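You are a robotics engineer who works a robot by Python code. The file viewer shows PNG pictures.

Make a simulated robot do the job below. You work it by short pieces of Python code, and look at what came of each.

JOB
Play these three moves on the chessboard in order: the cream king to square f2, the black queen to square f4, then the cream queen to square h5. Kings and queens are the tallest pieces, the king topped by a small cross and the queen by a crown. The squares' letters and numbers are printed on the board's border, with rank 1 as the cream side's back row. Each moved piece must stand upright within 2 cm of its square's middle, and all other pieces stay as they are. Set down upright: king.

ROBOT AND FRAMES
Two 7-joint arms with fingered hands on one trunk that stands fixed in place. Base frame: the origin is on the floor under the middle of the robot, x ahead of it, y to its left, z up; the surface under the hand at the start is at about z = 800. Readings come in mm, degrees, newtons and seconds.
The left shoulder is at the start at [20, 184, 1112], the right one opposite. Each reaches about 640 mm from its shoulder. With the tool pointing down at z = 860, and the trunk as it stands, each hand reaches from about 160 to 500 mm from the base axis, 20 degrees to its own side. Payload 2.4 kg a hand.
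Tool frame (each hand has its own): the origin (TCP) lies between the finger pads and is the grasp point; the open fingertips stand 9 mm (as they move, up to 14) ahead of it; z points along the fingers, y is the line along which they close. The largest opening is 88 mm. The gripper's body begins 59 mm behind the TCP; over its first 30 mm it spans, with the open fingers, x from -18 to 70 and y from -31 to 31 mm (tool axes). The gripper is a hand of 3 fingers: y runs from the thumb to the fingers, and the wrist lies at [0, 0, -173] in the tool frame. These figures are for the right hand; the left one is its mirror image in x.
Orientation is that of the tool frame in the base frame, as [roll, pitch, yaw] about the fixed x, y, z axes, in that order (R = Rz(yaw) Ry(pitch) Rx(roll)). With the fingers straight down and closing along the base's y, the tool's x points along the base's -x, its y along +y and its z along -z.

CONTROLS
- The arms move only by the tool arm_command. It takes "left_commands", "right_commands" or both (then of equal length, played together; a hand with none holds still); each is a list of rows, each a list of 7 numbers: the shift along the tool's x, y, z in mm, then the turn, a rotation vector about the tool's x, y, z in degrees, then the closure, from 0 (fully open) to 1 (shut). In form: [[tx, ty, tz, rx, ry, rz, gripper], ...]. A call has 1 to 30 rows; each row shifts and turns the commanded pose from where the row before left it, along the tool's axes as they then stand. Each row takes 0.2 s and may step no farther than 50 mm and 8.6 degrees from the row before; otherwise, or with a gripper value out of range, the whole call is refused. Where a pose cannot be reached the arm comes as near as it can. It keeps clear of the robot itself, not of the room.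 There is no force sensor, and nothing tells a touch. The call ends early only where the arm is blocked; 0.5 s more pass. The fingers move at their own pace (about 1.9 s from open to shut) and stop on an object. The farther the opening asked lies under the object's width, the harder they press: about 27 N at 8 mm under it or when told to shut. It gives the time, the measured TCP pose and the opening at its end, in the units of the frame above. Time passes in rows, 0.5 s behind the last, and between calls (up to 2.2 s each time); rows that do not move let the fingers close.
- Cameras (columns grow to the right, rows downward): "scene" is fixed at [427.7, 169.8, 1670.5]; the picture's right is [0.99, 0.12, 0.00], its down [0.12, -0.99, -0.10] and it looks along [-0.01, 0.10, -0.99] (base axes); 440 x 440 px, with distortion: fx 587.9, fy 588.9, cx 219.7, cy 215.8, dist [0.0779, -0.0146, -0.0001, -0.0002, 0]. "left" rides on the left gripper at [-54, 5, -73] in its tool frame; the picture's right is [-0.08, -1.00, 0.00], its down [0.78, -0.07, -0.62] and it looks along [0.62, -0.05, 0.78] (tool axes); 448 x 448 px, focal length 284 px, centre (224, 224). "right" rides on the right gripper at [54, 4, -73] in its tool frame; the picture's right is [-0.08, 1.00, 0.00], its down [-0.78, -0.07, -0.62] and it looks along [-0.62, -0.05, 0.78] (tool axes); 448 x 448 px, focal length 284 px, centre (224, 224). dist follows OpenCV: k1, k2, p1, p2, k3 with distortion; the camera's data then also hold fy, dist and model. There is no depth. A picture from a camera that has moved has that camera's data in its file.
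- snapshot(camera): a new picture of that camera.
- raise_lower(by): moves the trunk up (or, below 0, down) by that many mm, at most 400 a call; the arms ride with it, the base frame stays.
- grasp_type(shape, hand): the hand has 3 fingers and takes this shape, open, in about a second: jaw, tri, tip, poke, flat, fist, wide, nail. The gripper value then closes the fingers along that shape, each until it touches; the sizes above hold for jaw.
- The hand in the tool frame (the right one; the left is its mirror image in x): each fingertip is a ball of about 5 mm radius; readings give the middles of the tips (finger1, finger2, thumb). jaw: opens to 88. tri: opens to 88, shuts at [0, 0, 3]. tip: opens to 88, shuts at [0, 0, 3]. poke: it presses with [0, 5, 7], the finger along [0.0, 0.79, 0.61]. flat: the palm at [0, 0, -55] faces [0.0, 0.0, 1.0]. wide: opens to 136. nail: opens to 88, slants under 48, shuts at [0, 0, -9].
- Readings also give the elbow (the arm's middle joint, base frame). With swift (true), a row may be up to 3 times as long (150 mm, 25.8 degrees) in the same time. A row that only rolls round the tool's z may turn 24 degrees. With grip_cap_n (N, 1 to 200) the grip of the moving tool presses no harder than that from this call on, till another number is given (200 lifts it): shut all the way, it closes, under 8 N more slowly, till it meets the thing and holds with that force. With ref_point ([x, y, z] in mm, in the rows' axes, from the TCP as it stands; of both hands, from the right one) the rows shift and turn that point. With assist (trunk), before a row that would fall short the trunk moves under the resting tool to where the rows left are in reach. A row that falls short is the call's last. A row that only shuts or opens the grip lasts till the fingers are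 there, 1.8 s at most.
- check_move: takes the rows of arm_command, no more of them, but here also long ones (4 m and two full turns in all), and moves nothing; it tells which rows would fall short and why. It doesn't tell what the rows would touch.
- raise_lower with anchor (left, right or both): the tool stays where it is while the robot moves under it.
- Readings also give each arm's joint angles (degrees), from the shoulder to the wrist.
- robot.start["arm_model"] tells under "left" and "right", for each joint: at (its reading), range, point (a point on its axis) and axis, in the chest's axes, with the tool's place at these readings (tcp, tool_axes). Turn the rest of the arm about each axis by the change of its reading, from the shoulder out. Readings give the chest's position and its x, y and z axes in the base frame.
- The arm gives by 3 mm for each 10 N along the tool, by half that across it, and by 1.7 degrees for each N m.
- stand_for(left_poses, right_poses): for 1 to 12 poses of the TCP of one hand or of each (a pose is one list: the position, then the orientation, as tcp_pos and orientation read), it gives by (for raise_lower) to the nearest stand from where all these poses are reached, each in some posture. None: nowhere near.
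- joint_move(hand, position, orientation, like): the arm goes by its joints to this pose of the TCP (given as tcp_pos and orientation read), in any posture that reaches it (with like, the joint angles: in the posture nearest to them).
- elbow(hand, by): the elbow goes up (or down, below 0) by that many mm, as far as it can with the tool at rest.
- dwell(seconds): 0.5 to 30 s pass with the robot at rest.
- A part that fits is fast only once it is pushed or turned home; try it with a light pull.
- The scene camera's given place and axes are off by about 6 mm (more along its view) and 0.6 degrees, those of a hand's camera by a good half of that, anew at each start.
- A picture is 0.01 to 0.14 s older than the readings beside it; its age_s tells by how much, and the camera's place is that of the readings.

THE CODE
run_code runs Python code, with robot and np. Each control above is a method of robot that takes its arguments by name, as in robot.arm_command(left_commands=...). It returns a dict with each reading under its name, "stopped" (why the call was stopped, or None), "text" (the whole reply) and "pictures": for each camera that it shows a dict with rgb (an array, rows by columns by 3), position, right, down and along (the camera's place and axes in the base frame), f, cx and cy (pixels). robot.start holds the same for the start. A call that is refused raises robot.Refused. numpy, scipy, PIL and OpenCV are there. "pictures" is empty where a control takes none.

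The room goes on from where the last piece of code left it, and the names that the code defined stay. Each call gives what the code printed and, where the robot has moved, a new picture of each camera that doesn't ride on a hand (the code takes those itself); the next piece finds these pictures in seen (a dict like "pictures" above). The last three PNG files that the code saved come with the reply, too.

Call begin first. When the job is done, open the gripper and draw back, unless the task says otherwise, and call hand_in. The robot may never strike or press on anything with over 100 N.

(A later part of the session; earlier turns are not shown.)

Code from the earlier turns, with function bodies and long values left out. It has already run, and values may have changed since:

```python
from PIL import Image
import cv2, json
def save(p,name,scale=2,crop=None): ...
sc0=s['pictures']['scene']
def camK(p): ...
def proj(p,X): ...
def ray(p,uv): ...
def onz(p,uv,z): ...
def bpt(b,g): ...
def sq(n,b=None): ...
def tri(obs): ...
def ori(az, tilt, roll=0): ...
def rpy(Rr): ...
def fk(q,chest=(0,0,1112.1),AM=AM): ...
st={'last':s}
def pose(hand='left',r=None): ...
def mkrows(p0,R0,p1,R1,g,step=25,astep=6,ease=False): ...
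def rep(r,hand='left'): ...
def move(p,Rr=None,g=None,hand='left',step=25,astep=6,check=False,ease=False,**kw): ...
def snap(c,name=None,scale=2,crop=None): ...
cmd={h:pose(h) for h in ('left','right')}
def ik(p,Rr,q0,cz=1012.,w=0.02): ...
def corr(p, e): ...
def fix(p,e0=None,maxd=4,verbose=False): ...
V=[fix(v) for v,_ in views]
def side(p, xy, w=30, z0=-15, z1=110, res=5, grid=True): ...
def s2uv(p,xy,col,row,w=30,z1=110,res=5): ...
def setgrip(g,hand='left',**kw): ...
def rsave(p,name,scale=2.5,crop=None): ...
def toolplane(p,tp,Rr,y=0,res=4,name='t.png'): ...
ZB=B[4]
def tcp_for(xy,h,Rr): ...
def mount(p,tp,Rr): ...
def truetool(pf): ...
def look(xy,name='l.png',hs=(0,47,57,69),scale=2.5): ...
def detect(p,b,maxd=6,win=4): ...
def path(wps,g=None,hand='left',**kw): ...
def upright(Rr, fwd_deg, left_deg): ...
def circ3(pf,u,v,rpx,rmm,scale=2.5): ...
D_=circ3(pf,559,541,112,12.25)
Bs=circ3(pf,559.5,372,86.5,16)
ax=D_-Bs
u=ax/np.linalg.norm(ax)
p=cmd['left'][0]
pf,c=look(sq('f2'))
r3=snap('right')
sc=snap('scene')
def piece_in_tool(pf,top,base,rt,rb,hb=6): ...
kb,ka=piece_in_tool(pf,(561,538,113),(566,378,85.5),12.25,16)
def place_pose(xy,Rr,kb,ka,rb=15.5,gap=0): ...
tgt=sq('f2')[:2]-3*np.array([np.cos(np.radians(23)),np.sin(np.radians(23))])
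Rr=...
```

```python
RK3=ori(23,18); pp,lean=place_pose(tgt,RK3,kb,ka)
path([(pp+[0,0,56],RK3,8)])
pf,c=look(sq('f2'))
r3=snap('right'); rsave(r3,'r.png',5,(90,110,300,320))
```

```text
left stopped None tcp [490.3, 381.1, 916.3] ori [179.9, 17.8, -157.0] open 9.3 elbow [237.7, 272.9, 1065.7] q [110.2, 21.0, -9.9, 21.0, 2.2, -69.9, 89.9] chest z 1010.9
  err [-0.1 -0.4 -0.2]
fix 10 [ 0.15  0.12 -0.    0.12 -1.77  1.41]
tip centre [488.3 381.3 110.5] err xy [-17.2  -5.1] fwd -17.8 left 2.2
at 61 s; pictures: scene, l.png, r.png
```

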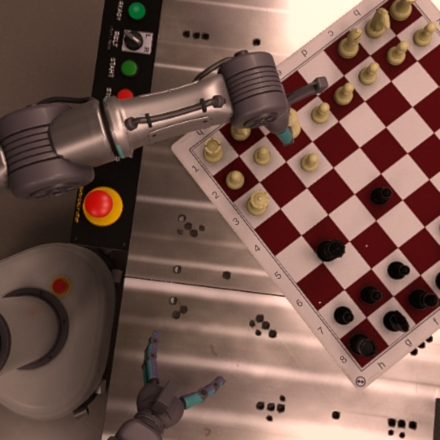

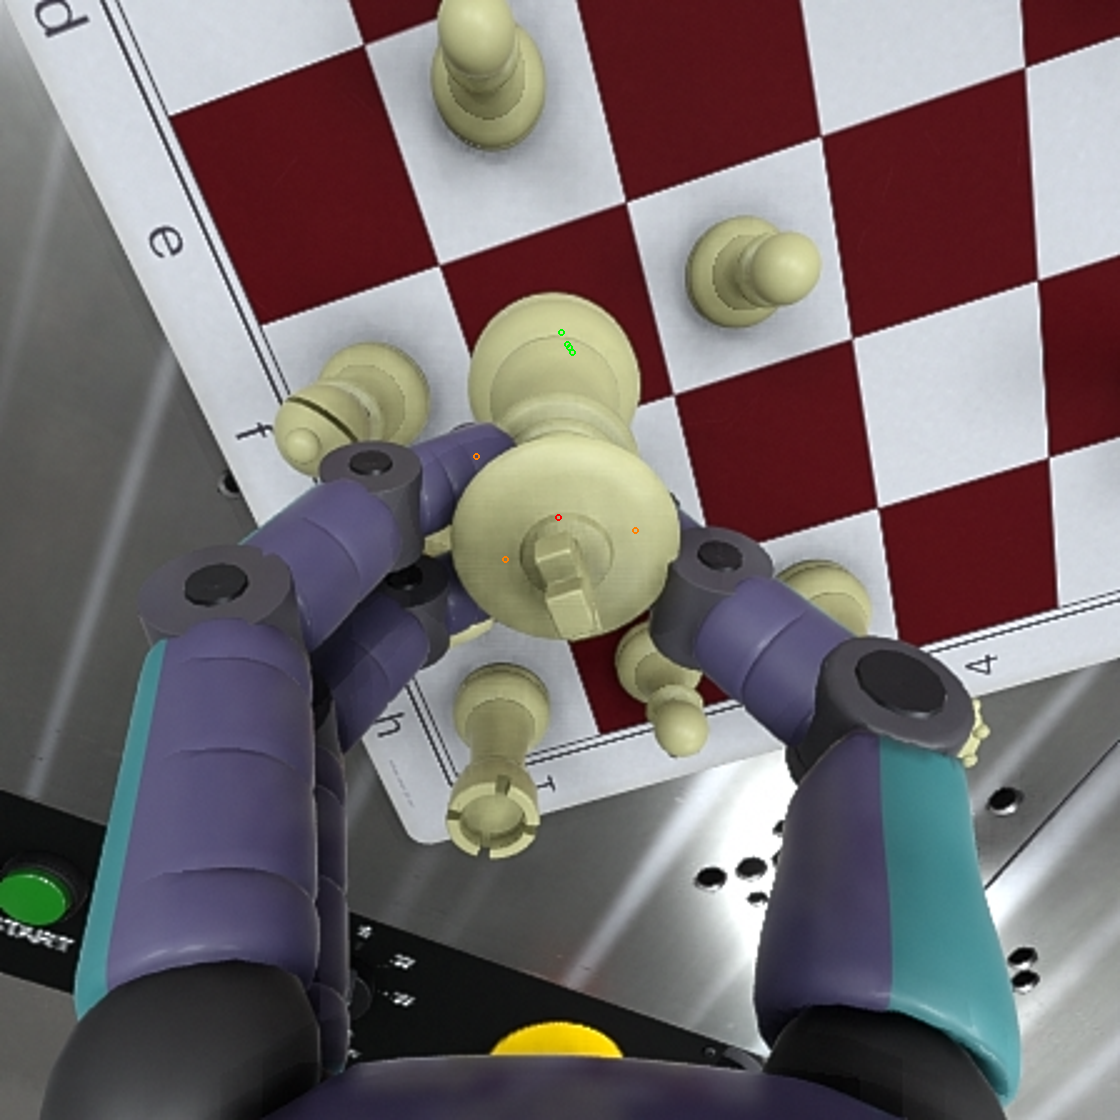

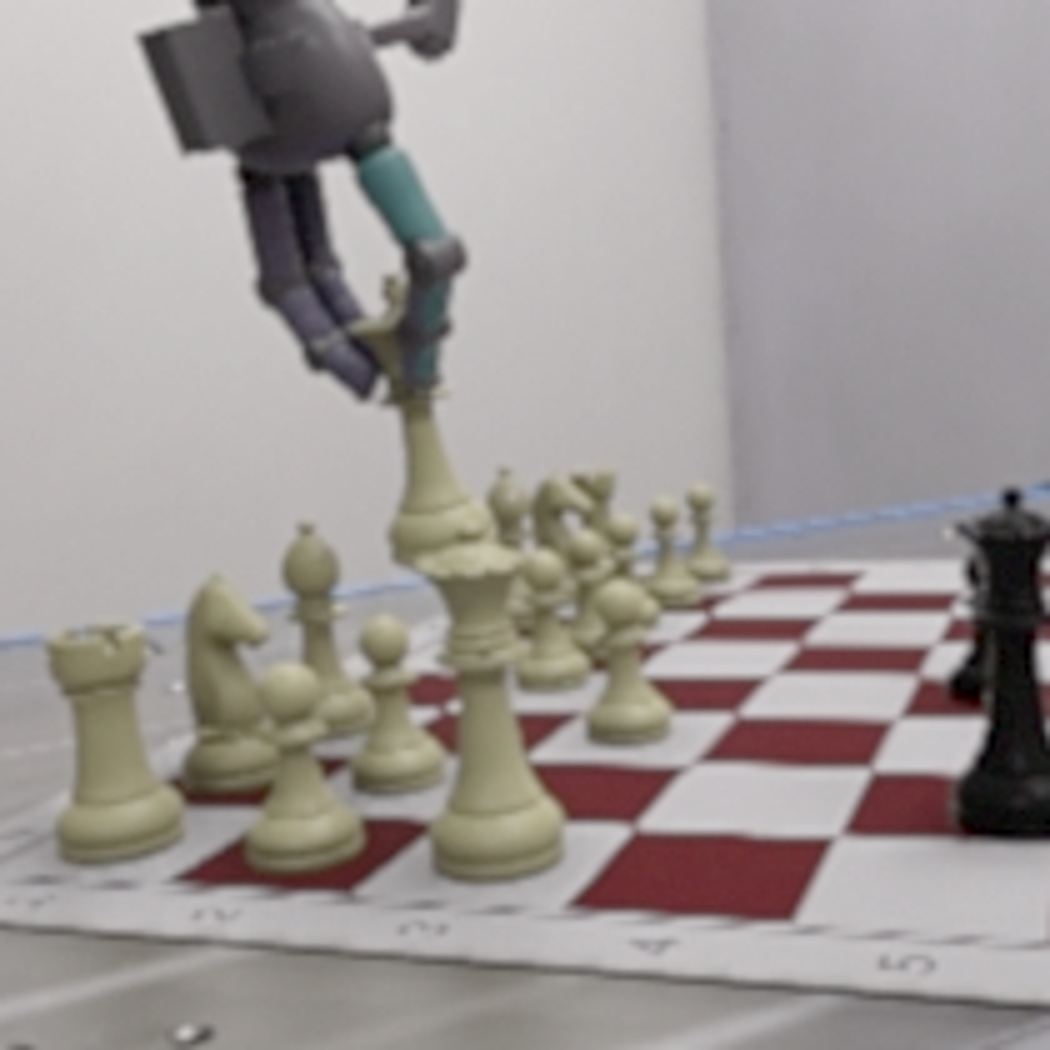

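```python
kb,ka=piece_in_tool(pf,(565.5,535,114),(554,378,85.5),12.25,16); print(kb,ka)
pp,lean=place_pose(tgt,RK3,kb,ka); print(pp,lean)
path([(pp+[0,0,7],RK3,8)])
pf,c=look(sq('f2'))
r3=snap('right'); rsave(r3,'r.png',5,(90,110,300,320))
```

```text
len 64.8 lean 8.5 axis [-0.13  -0.068  0.989] base [500.4 387.2  56.7]
[ 5.47781314  1.15804493 56.92615905] [-0.16220184 -0.00955242 -0.98671136]
[491.64977822 379.25471789 860.37167373] 8.6819851080202
left stopped None tcp [492.8, 379.4, 867.8] ori [180.0, 17.8, -156.8] open 9.5 elbow [237.1, 272.1, 1056.1] q [108.1, 20.6, -9.4, 29.9, 2.8, -59.1, 90.0] chest z 1010.9
  err [1.2 0.1 0.4]
fix 7 [ 0.03  0.    0.12 -1.47 -0.91  1.82]
tip centre [490.3 379.3  60.6] err xy [-15.2  -7.1] fwd -16.8 left -0.5
at 63 s; pictures: scene, l.png, r.png
```

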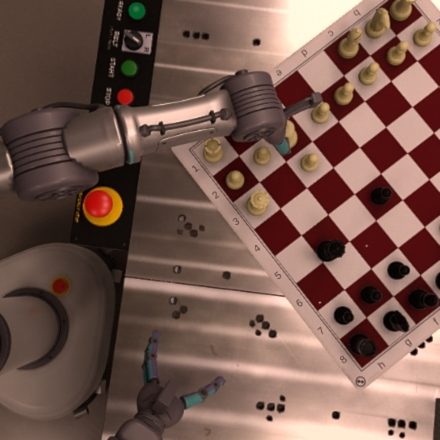

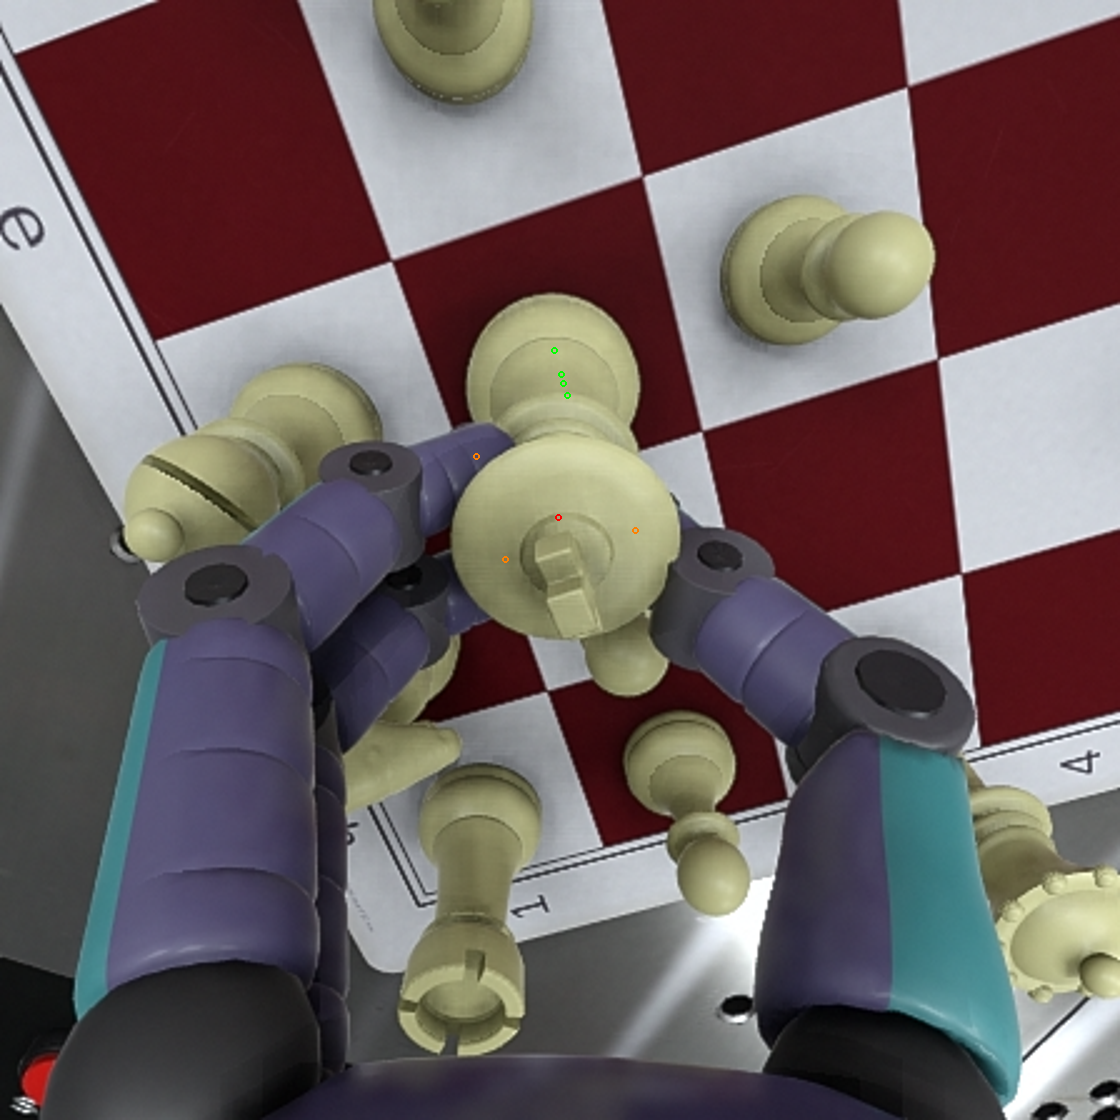

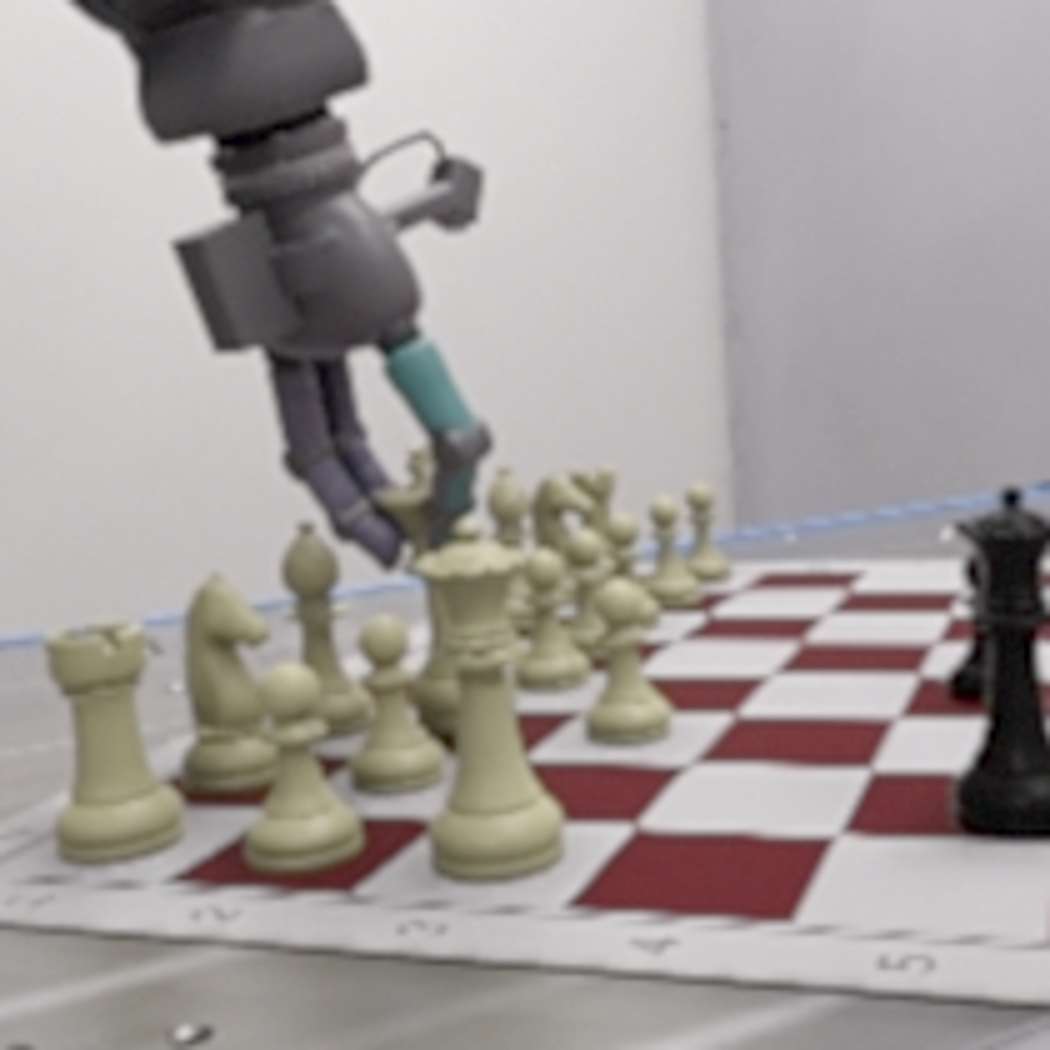

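```python
def shift_of(a,b,box):
    x0,y0,x1,y1=box
    A=cv2.cvtColor(a,cv2.COLOR_RGB2GRAY).astype(np.float32);Bb=cv2.cvtColor(b,cv2.COLOR_RGB2GRAY).astype(np.float32)
    T=cv2.resize(A[y0:y1,x0:x1],None,fx=4,fy=4,interpolation=cv2.INTER_CUBIC);S=cv2.resize(Bb[y0-10:y1+10,x0-10:x1+10],None,fx=4,fy=4,interpolation=cv2.INTER_CUBIC)
    m=cv2.matchTemplate(S,T,cv2.TM_CCOEFF_NORMED);_,v,_,l=cv2.minMaxLoc(m)
    return (l[0]-40)/4,(l[1]-40)/4,round(v,2)
ref=pf['rgb']; ims=[ref]
for dz in (4,1.5,1.5):
    move(cmd['left'][0]-[0,0,dz],step=2)
    pf,c=look(sq('f2')); ims.append(pf['rgb'])
    print('   base',shift_of(ref,pf['rgb'],(195,112,250,150)),'cross',shift_of(ref,pf['rgb'],(205,203,248,258)))
Image.fromarray(np.hstack([i[100:280,160:290] for i in ims])).resize((1560,540),Image.BICUBIC).save('m.png')
```

```text
left stopped None tcp [493.2, 378.9, 863.3] ori [180.0, 17.8, -156.8] open 9.5 elbow [240.9, 273.4, 1055.0] q [107.2, 20.7, -9.3, 29.1, 3.0, -59.1, 90.0] chest z 1010.9
  err [ 1.6 -0.4 -0.1] [-0.1  0.2  0.2]
fix 7 [ 0.07 -0.01  0.12 -0.57 -0.83  2.79]
tip centre [490.9 379.4  57.1] err xy [-14.6  -7. ] fwd -16.2 left -0.7
   base (0.0, 0.0, 1.0) cross (-0.25, 0.0, 0.96)
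left stopped None tcp [492.4, 379.0, 861.9] ori [180.0, 17.8, -156.8] open 9.5 elbow [240.5, 275.0, 1057.0] q [107.6, 20.7, -9.3, 30.3, 2.9, -58.3, 90.0] chest z 1010.9
  err [ 0.8 -0.3  0. ] [-0.1  0.2  0.2]
fix 7 [ 0.1  -0.    0.06 -0.84 -0.69  2.79]
tip centre [490.1 379.5  55.4] err xy [-15.4  -6.9] fwd -16.9 left -0.3
   base (0.0, 0.25, 1.0) cross (-0.25, 0.0, 0.97)
left stopped None tcp [492.8, 379.0, 861.5] ori [180.0, 17.8, -156.8] open 9.5 elbow [237.8, 272.4, 1053.9] q [107.3, 20.7, -9.3, 29.9, 2.9, -58.4, 90.0] chest z 1010.9
  err [ 1.2 -0.3  1.1] [-0.1  0.2  0.2]
fix 7 [ 0.1  -0.01  0.08 -0.91 -0.7   2.81]
tip centre [490.5 379.5  55. ] err xy [-15.1  -6.9] fwd -16.6 left -0.4
   base (0.0, 0.25, 1.0) cross (-0.25, 0.0, 0.96)
at 65 s; pictures: scene, l.png, m.png
```

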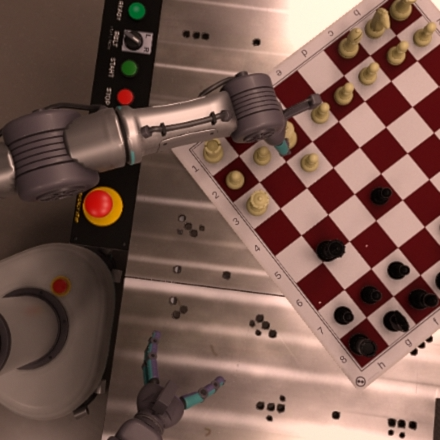

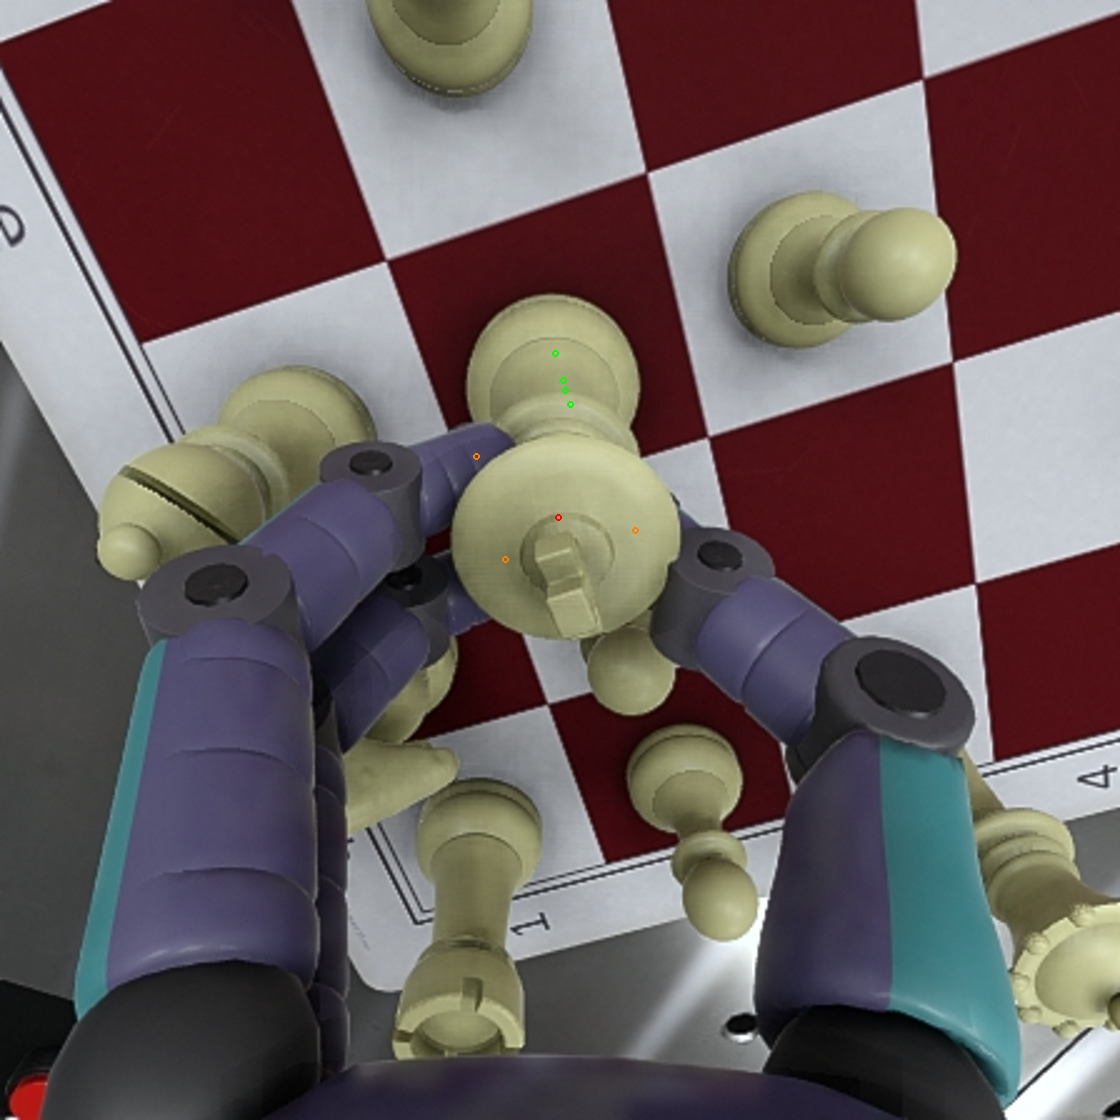

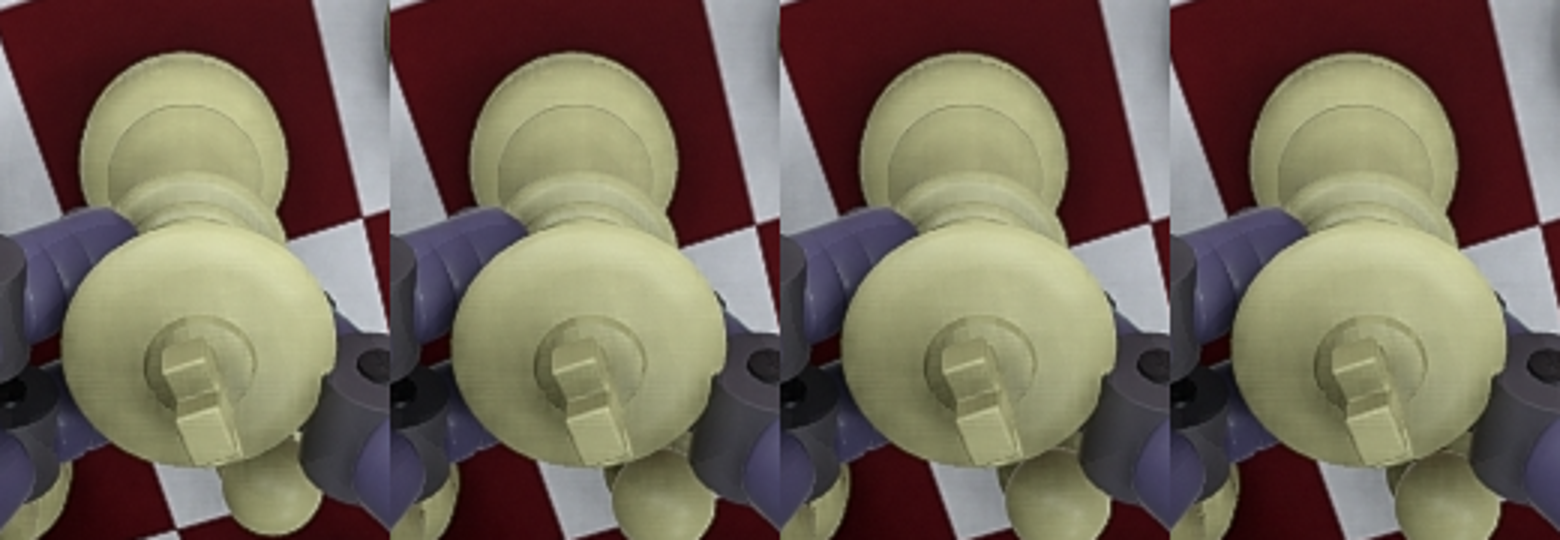

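```python
move(cmd['left'][0]-[0,0,1.0],step=2)
pf,c=look(sq('f2')); print('   base',shift_of(ref,pf['rgb'],(195,112,250,150)))
if c[2]>54.4:
    ims=[]
    for g in (0.83,0.78,0.72,0.62):
        setgrip(g); ims.append(snap('left')['rgb'])
    Image.fromarray(np.hstack([i[90:280,150:300] for i in ims])).resize((1500,475),Image.BICUBIC).save('m.png')
    pf,c=look(sq('f2'))
    r3=snap('right'); rsave(r3,'r.png',5,(90,110,300,320))
```

```text
left stopped None tcp [492.3, 379.6, 860.7] ori [179.9, 18.0, -156.9] open 9.6 elbow [237.8, 272.4, 1053.9] q [107.4, 20.7, -9.3, 30.3, 2.9, -58.0, 89.9] chest z 1011.0
  err [0.7 0.3 1.3] [0.1 0.  0.1]
fix 7 [ 0.08 -0.01  0.09 -0.6  -1.37  1.93]
tip centre [490.2 379.5  54.1] err xy [-15.3  -6.9] fwd -16.8 left -0.3
   base (1.75, 0.25, 1.0)
at 65 s; pictures: scene, l.png
```

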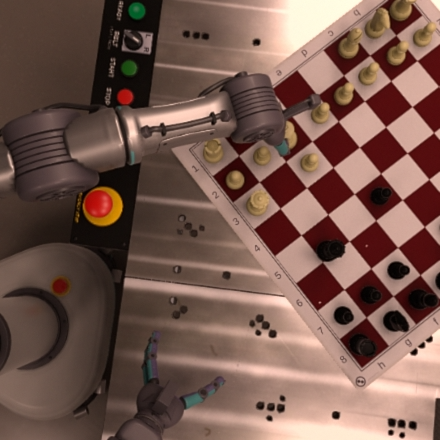

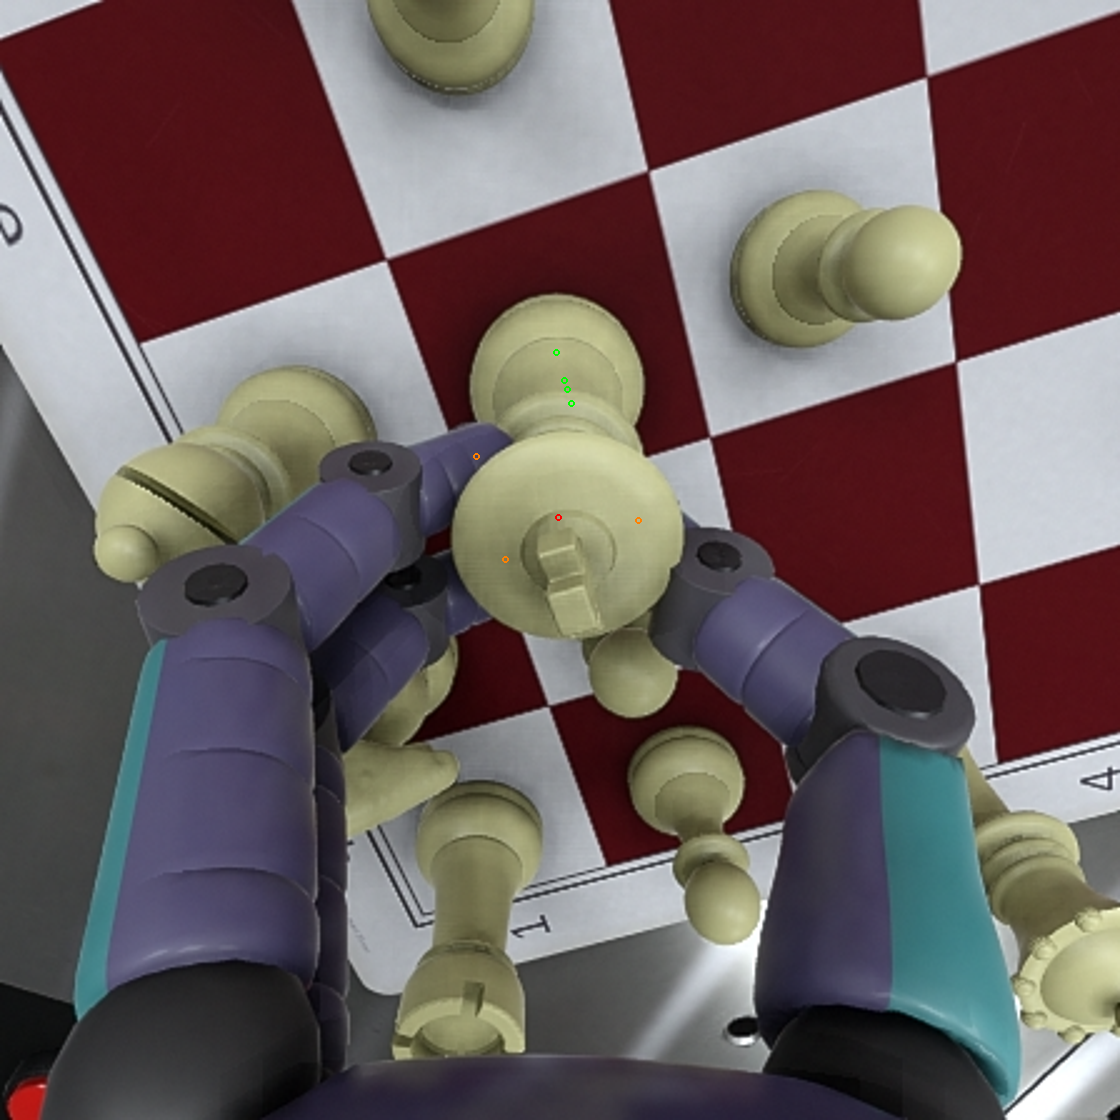

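```python
ims=[]
for g in (0.83,0.78,0.72,0.62):
    setgrip(g); ims.append(snap('left')['rgb'])
Image.fromarray(np.hstack([i[90:280,150:300] for i in ims])).resize((1500,475),Image.BICUBIC).save('m.png')
pf,c=look(sq('f2'))
r3=snap('right'); rsave(r3,'r.png',5,(90,110,300,320))
```

```text
g 0.83 open 15.1 tips [[-7.8, 12.8, 4.0], [8.1, 11.8, 3.1], [-0.3, -12.9, 2.5]] None
g 0.78 open 18.7 tips [[-7.9, 15.3, 3.6], [8.4, 15.7, 2.8], [-0.9, -14.9, 2.9]] None
g 0.72 open 24.2 tips [[-8.6, 16.7, 3.6], [8.3, 17.1, 3.0], [0.5, -18.4, 3.2]] None
g 0.62 open 32.8 tips [[-8.5, 20.8, 3.7], [8.1, 22.2, 3.7], [0.2, -22.5, 3.1]] None
fix 6 [ 0.06 -0.01  0.09 -0.33 -1.2   2.61]
tip centre [490.3 379.5  53. ] err xy [-15.2  -6.9] fwd -16.7 left -0.3
at 68 s; pictures: scene, m.png, l.png, r.png
```

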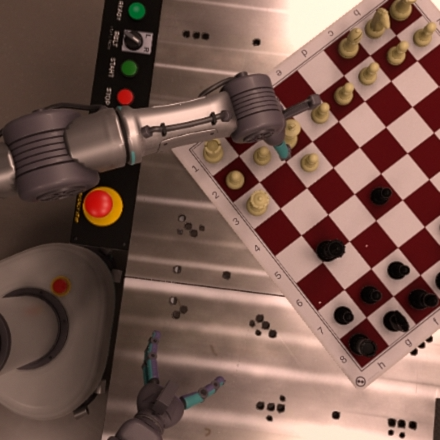

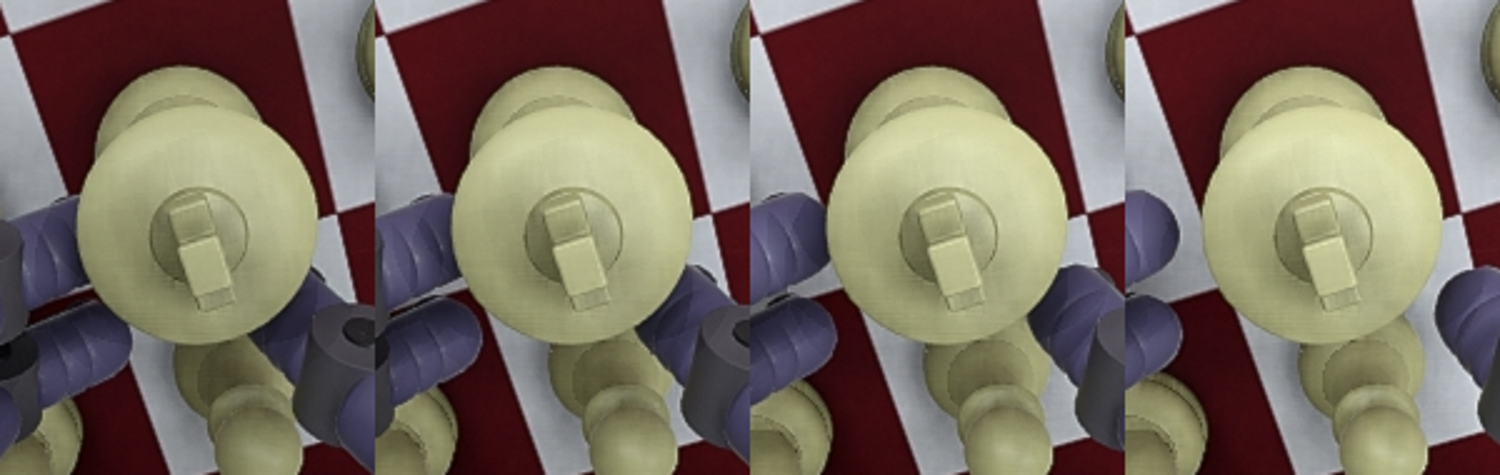

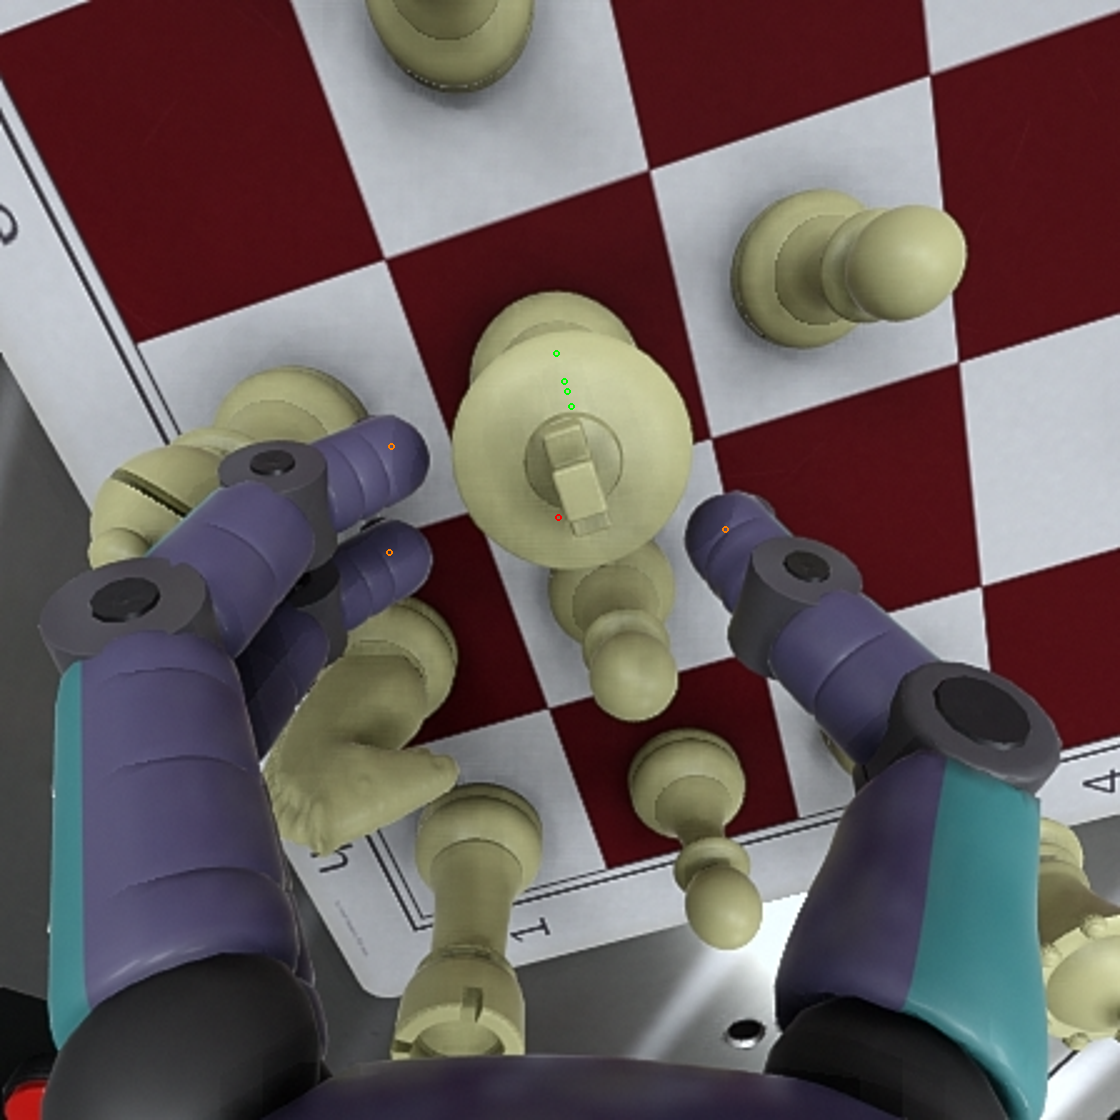

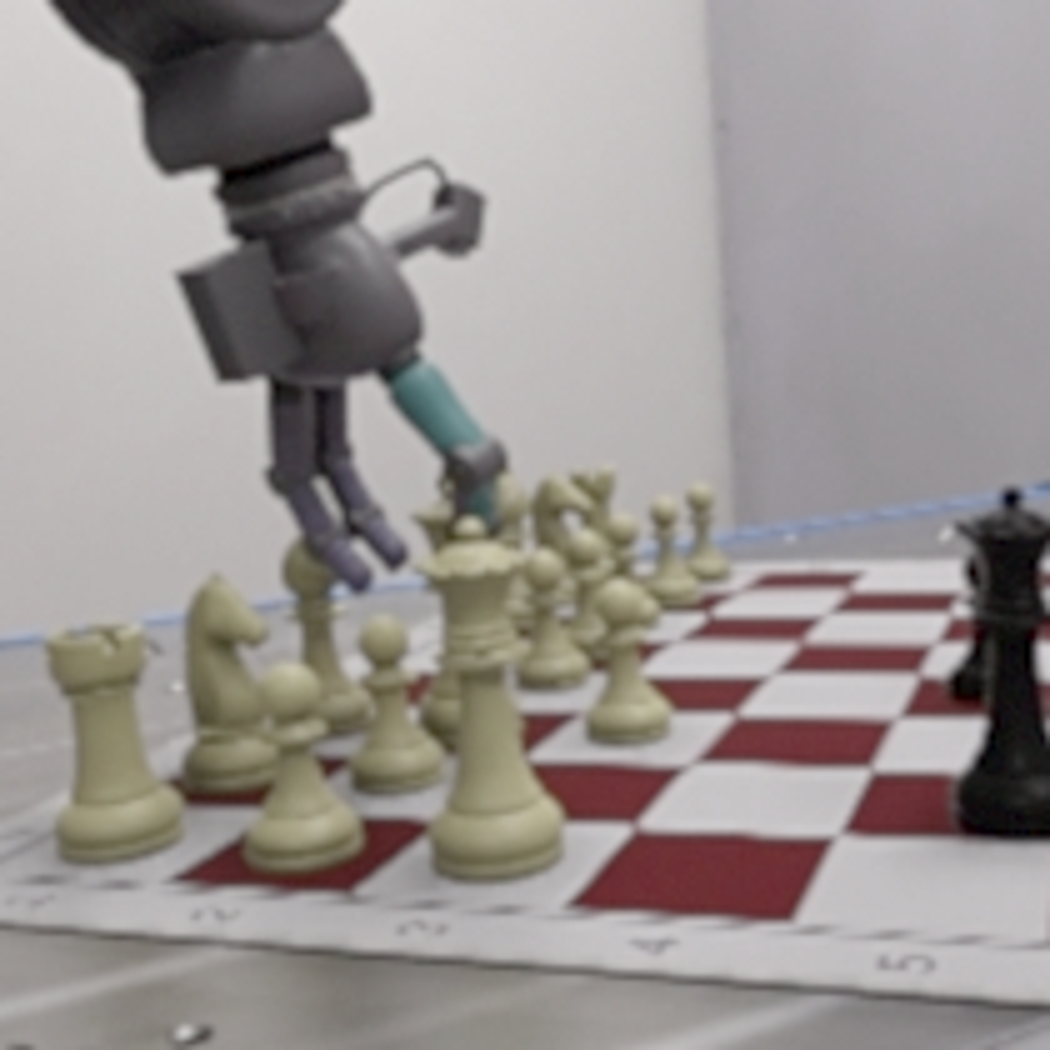

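```python
p=cmd['left'][0]
path([(p+[-5,-2,45],None,8),(p+[-25,-20,95],ori(20,40),15)])
move([470,330,975],ori(20,62))
v=fix(snap('left','l.png',2.5),verbose=True)
sc=snap('scene')
Image.fromarray(np.hstack([sc0['rgb'][60:180,240:360],sc['rgb'][60:180,240:360]])).resize((1440,720),Image.BICUBIC).save('s.png')
```

```text
left stopped None tcp [466.7, 359.1, 955.6] ori [-179.8, 39.9, -159.7] open 32.9 elbow [174.7, 246.5, 1184.7] q [144.1, 14.1, -16.3, 84.3, -0.8, -17.7, 89.0] chest z 1010.9
  err [ 0.1 -0.2  1.2]
left stopped None tcp [470.1, 329.5, 975.7] ori [-179.8, 62.1, -159.6] open 32.9 elbow [165.1, 214.1, 1201.1] q [147.8, 5.3, -17.3, 104.5, 0.4, 18.8, 95.2] chest z 1010.9
  err [ 0.1 -0.5  0.7] [-0.1 -0.1  0.2]
fix 37 [ 0.13 -0.07  0.08 -0.6  -0.69  0.09]
at 72 s; pictures: scene, l.png, s.png
```

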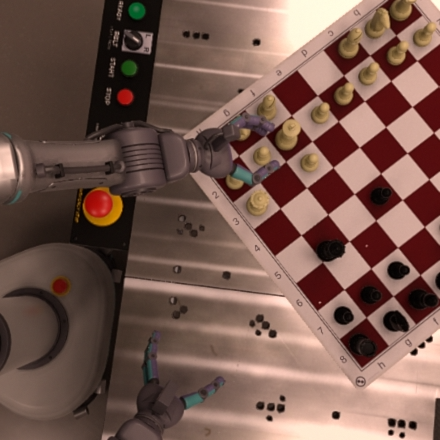

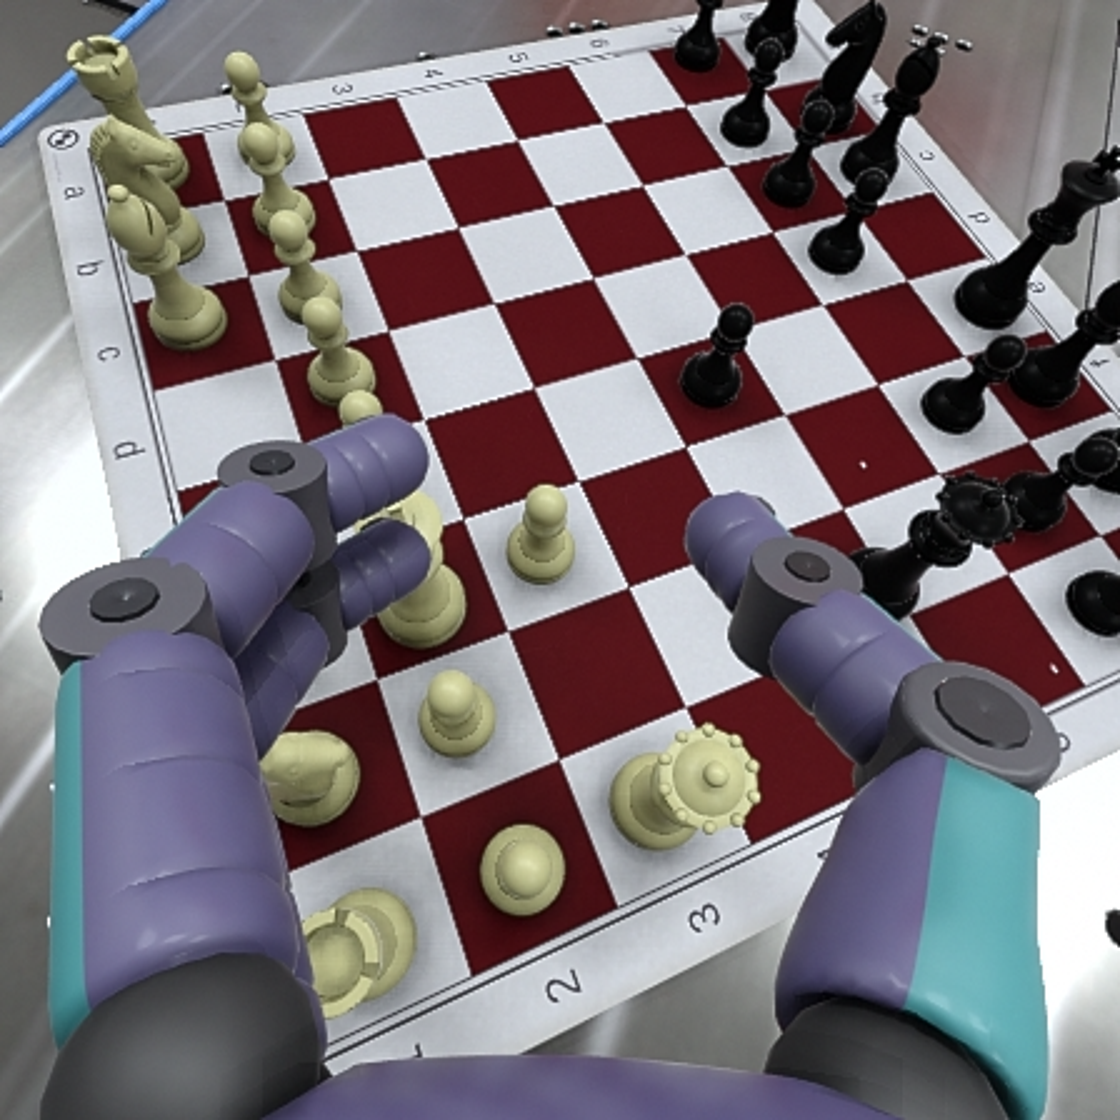

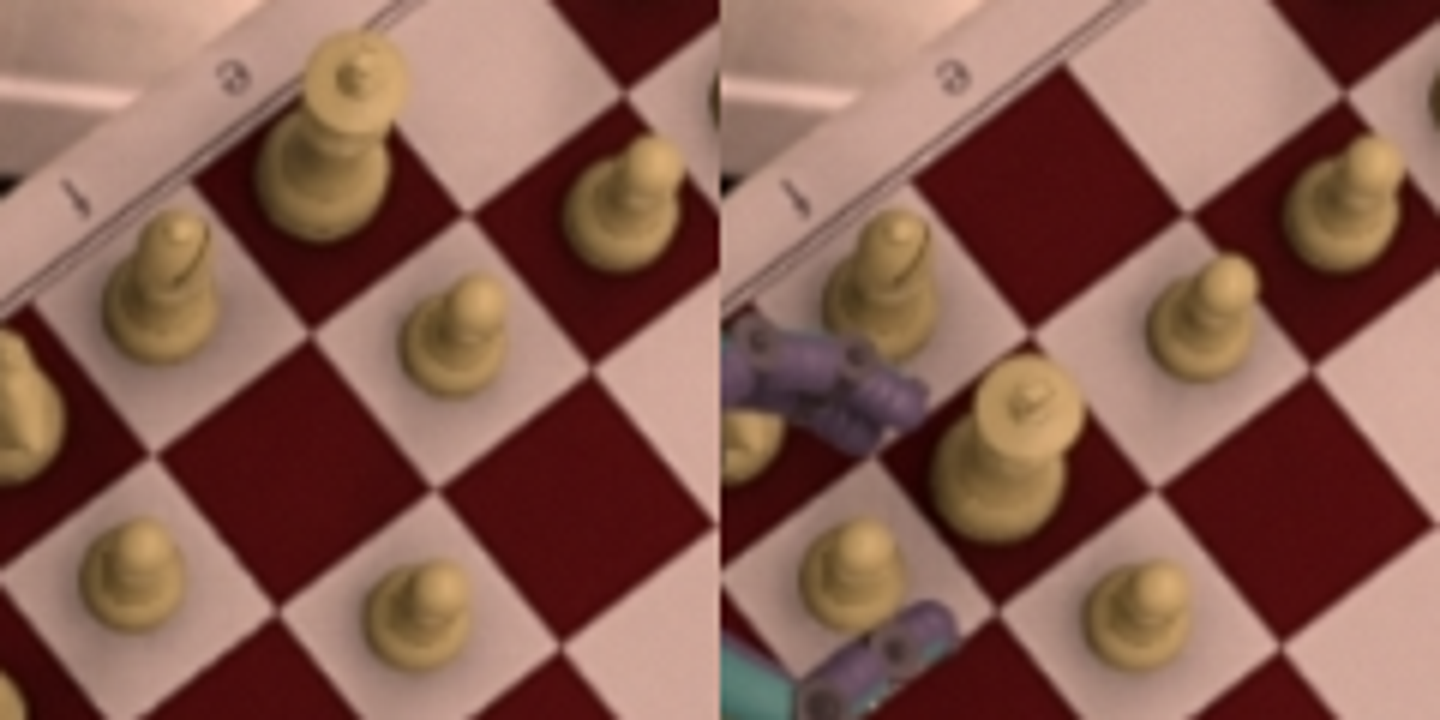

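```python
rr=snap('right')
# calibrate right camera on known piece tops / corners
RR=fix(rr,np.zeros(6),maxd=5,verbose=True)
BQ=np.array([578.5,226.1]); CQ=np.array([469.1,280.5])
Image.fromarray(np.hstack([side(RR,CQ,w=25,z1=90,z0=-10,res=9),side(RR,BQ,w=25,z1=90,z0=-10,res=9)])).save('p.png')
q0=np.array(st['last']['left_joint angles'])
for cz in (1011,961,931):
  for xy,az in ((BQ,25),(BQ,35),(sq('f4')[:2],46)):
    for tilt in (78,):
        Rr=ori(az,tilt); pp=tcp_for(xy,57,Rr); w=pp-Rr.apply([0,0,173])
        print(cz,az,tilt,w.round(0),np.linalg.norm(w-[19.8,184.2,cz]).round(1),ik(pp,Rr,q0,cz))
```

```text
few corners 1
1011 25 78 [422. 154. 896.] 419.8 (array([103.8, -10. ,  -9. ,  63. ,  48.4,  39.6,  68.9]), np.float64(0.0), array([ 255.,  147., 1043.]))
1011 35 78 [437. 128. 896.] 436.8 (array([99.5, -6.2,  4.4, 51.8, 61.1, 49.2, 46.4]), np.float64(0.1), array([ 258.,  156., 1025.]))
1011 46 78 [456. 192. 896.] 451.1 (array([93.7,  4.3,  9.9, 39.2, 63.1, 50.1, 35.6]), np.float64(0.1), array([ 260.,  198., 1001.]))
961 25 78 [422. 154. 896.] 408.9 (array([113. , -13.2, -12.7,  69. ,  51.6,  34. ,  69.4]), np.float64(0.0), array([ 245.,  135., 1029.]))
961 35 78 [437. 128. 896.] 426.3 (array([109.6,  -6.6,   3.9,  59. ,  64.9,  47.3,  43.6]), np.float64(0.0), array([ 252.,  155., 1016.]))
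961 46 78 [456. 192. 896.] 441.0 (array([104.6,   4.2,   7.4,  48.6,  66.6,  49.7,  34. ]), np.float64(0.1), array([257., 198., 996.]))
931 25 78 [422. 154. 896.] 405.2 (array([117.6, -15.4, -15.6,  71. ,  54.4,  29.5,  68.8]), np.float64(0.0), array([ 237.,  127., 1017.]))
931 35 78 [437. 128. 896.] 422.8 (array([114.7,  -6.2,   4.7,  61.2,  67.3,  46.4,  39.9]), np.float64(0.0), array([ 247.,  156., 1007.]))
931 46 78 [456. 192. 896.] 437.6 (array([109.7,   4.5,   7.6,  51.3,  68.6,  49.4,  30.7]), np.float64(0.1), array([253., 200., 987.]))
at 72 s; pictures: p.png
```

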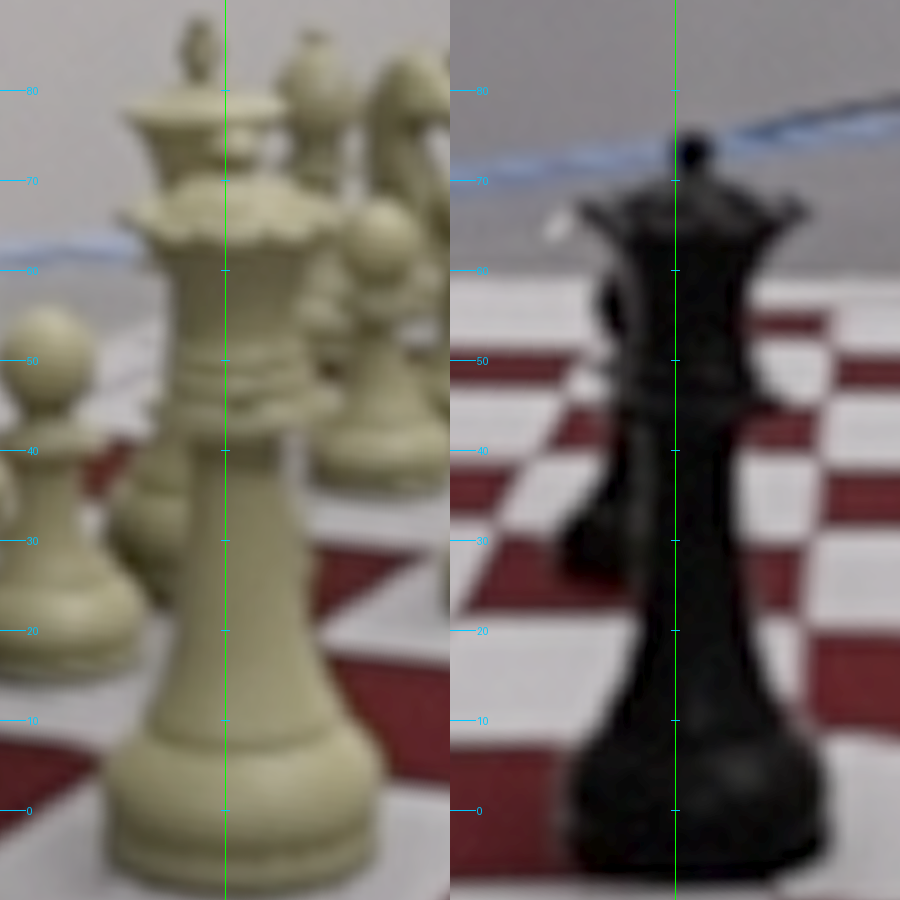

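```python
move([430,-40,950],ori(68,42),hand='right')
move([490,290,1020],ori(25,70))
r=robot.raise_lower(by=-50); rep(r); rep(r,'right')
for h in ('left','right'): cmd[h]=(cmd[h][0]+[0,0,-50],cmd[h][1])
RQ=ori(38,78); pq=tcp_for(BQ,56,RQ)+[1.2,0.7,1]
setgrip(0.5)
move(pq+[0,0,95],RQ,check=True)
move(pq+[0,0,95],RQ)
move(pq+[0,0,40],step=12)
pf,c=look(BQ,hs=(0,48,56,69.5,76.4))
r3=snap('right'); rsave(r3,'r.png',4,(90,70,350,330))
```

```text
right stopped None tcp [430.3, -41.2, 949.6] ori [-179.8, 42.4, -112.0] open 88.1 elbow [218.8, -297.2, 1090.1] q [113.1, 33.7, 70.4, 85.7, -52.1, -46.3, -118.1] chest z 1010.9
  err [ 0.3 -1.2 -0.4] [ 0.3 -0.3 -0.1]
left stopped None tcp [491.0, 288.6, 1019.5] ori [-179.9, 69.9, -154.7] open 32.9 elbow [169.7, 140.9, 1194.4] q [146.6, -12.6, -20.5, 101.4, 16.7, 17.3, 99.0] chest z 1010.9
  err [ 1.  -1.4 -0.5] [-0.1  0.1  0.2]
left stopped None tcp [489.6, 289.0, 971.3] ori [-179.9, 69.9, -154.7] open 32.9 elbow [169.8, 138.3, 1145.7] q [146.3, -13.1, -21.0, 101.5, 15.5, 17.3, 100.7] chest z 963.3
right stopped None tcp [430.9, -41.4, 900.8] ori [-179.7, 42.3, -112.0] open 88.1 elbow [220.3, -299.4, 1036.0] q [112.1, 33.9, 71.6, 85.7, -53.5, -46.7, -117.4] chest z 963.3
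g 0.5 open 43.3 tips [[-7.6, 26.8, 3.7], [7.8, 27.1, 4.2], [0.6, -26.3, 3.2]] None
every row is in reach
left fingertips at the last pose, as now bent (base frame): [[565.0, 249.0, 963.0], [563.0, 247.0, 948.0], [597.0, 205.0, 956.0]]
left stopped None tcp [577.0, 224.8, 957.0] ori [179.8, 78.0, -142.1] open 43.3 elbow [233.1, 121.9, 1058.3] q [120.5, -16.7, -14.3, 56.4, 100.6, 35.8, 23.4] chest z 962.9
  err [-0.2 -0.4  2.2] [0.  0.  0.1]
left stopped None tcp [577.9, 226.4, 900.4] ori [179.8, 78.1, -142.1] open 43.3 elbow [244.8, 129.8, 1032.4] q [113.8, -14.3, -9.0, 56.8, 86.0, 40.7, 35.6] chest z 962.5
  err [0.7 1.2 0.6] [ 0.1 -0.1  0.1]
fix 28 [ 0.19 -0.11  0.06 -1.68 -2.21 -0.18]
tip centre [578.1 227.3  97.7] err xy [-0.4  1.2] fwd 0.4 left 1.2
at 80 s; pictures: scene, l.png, r.png
```

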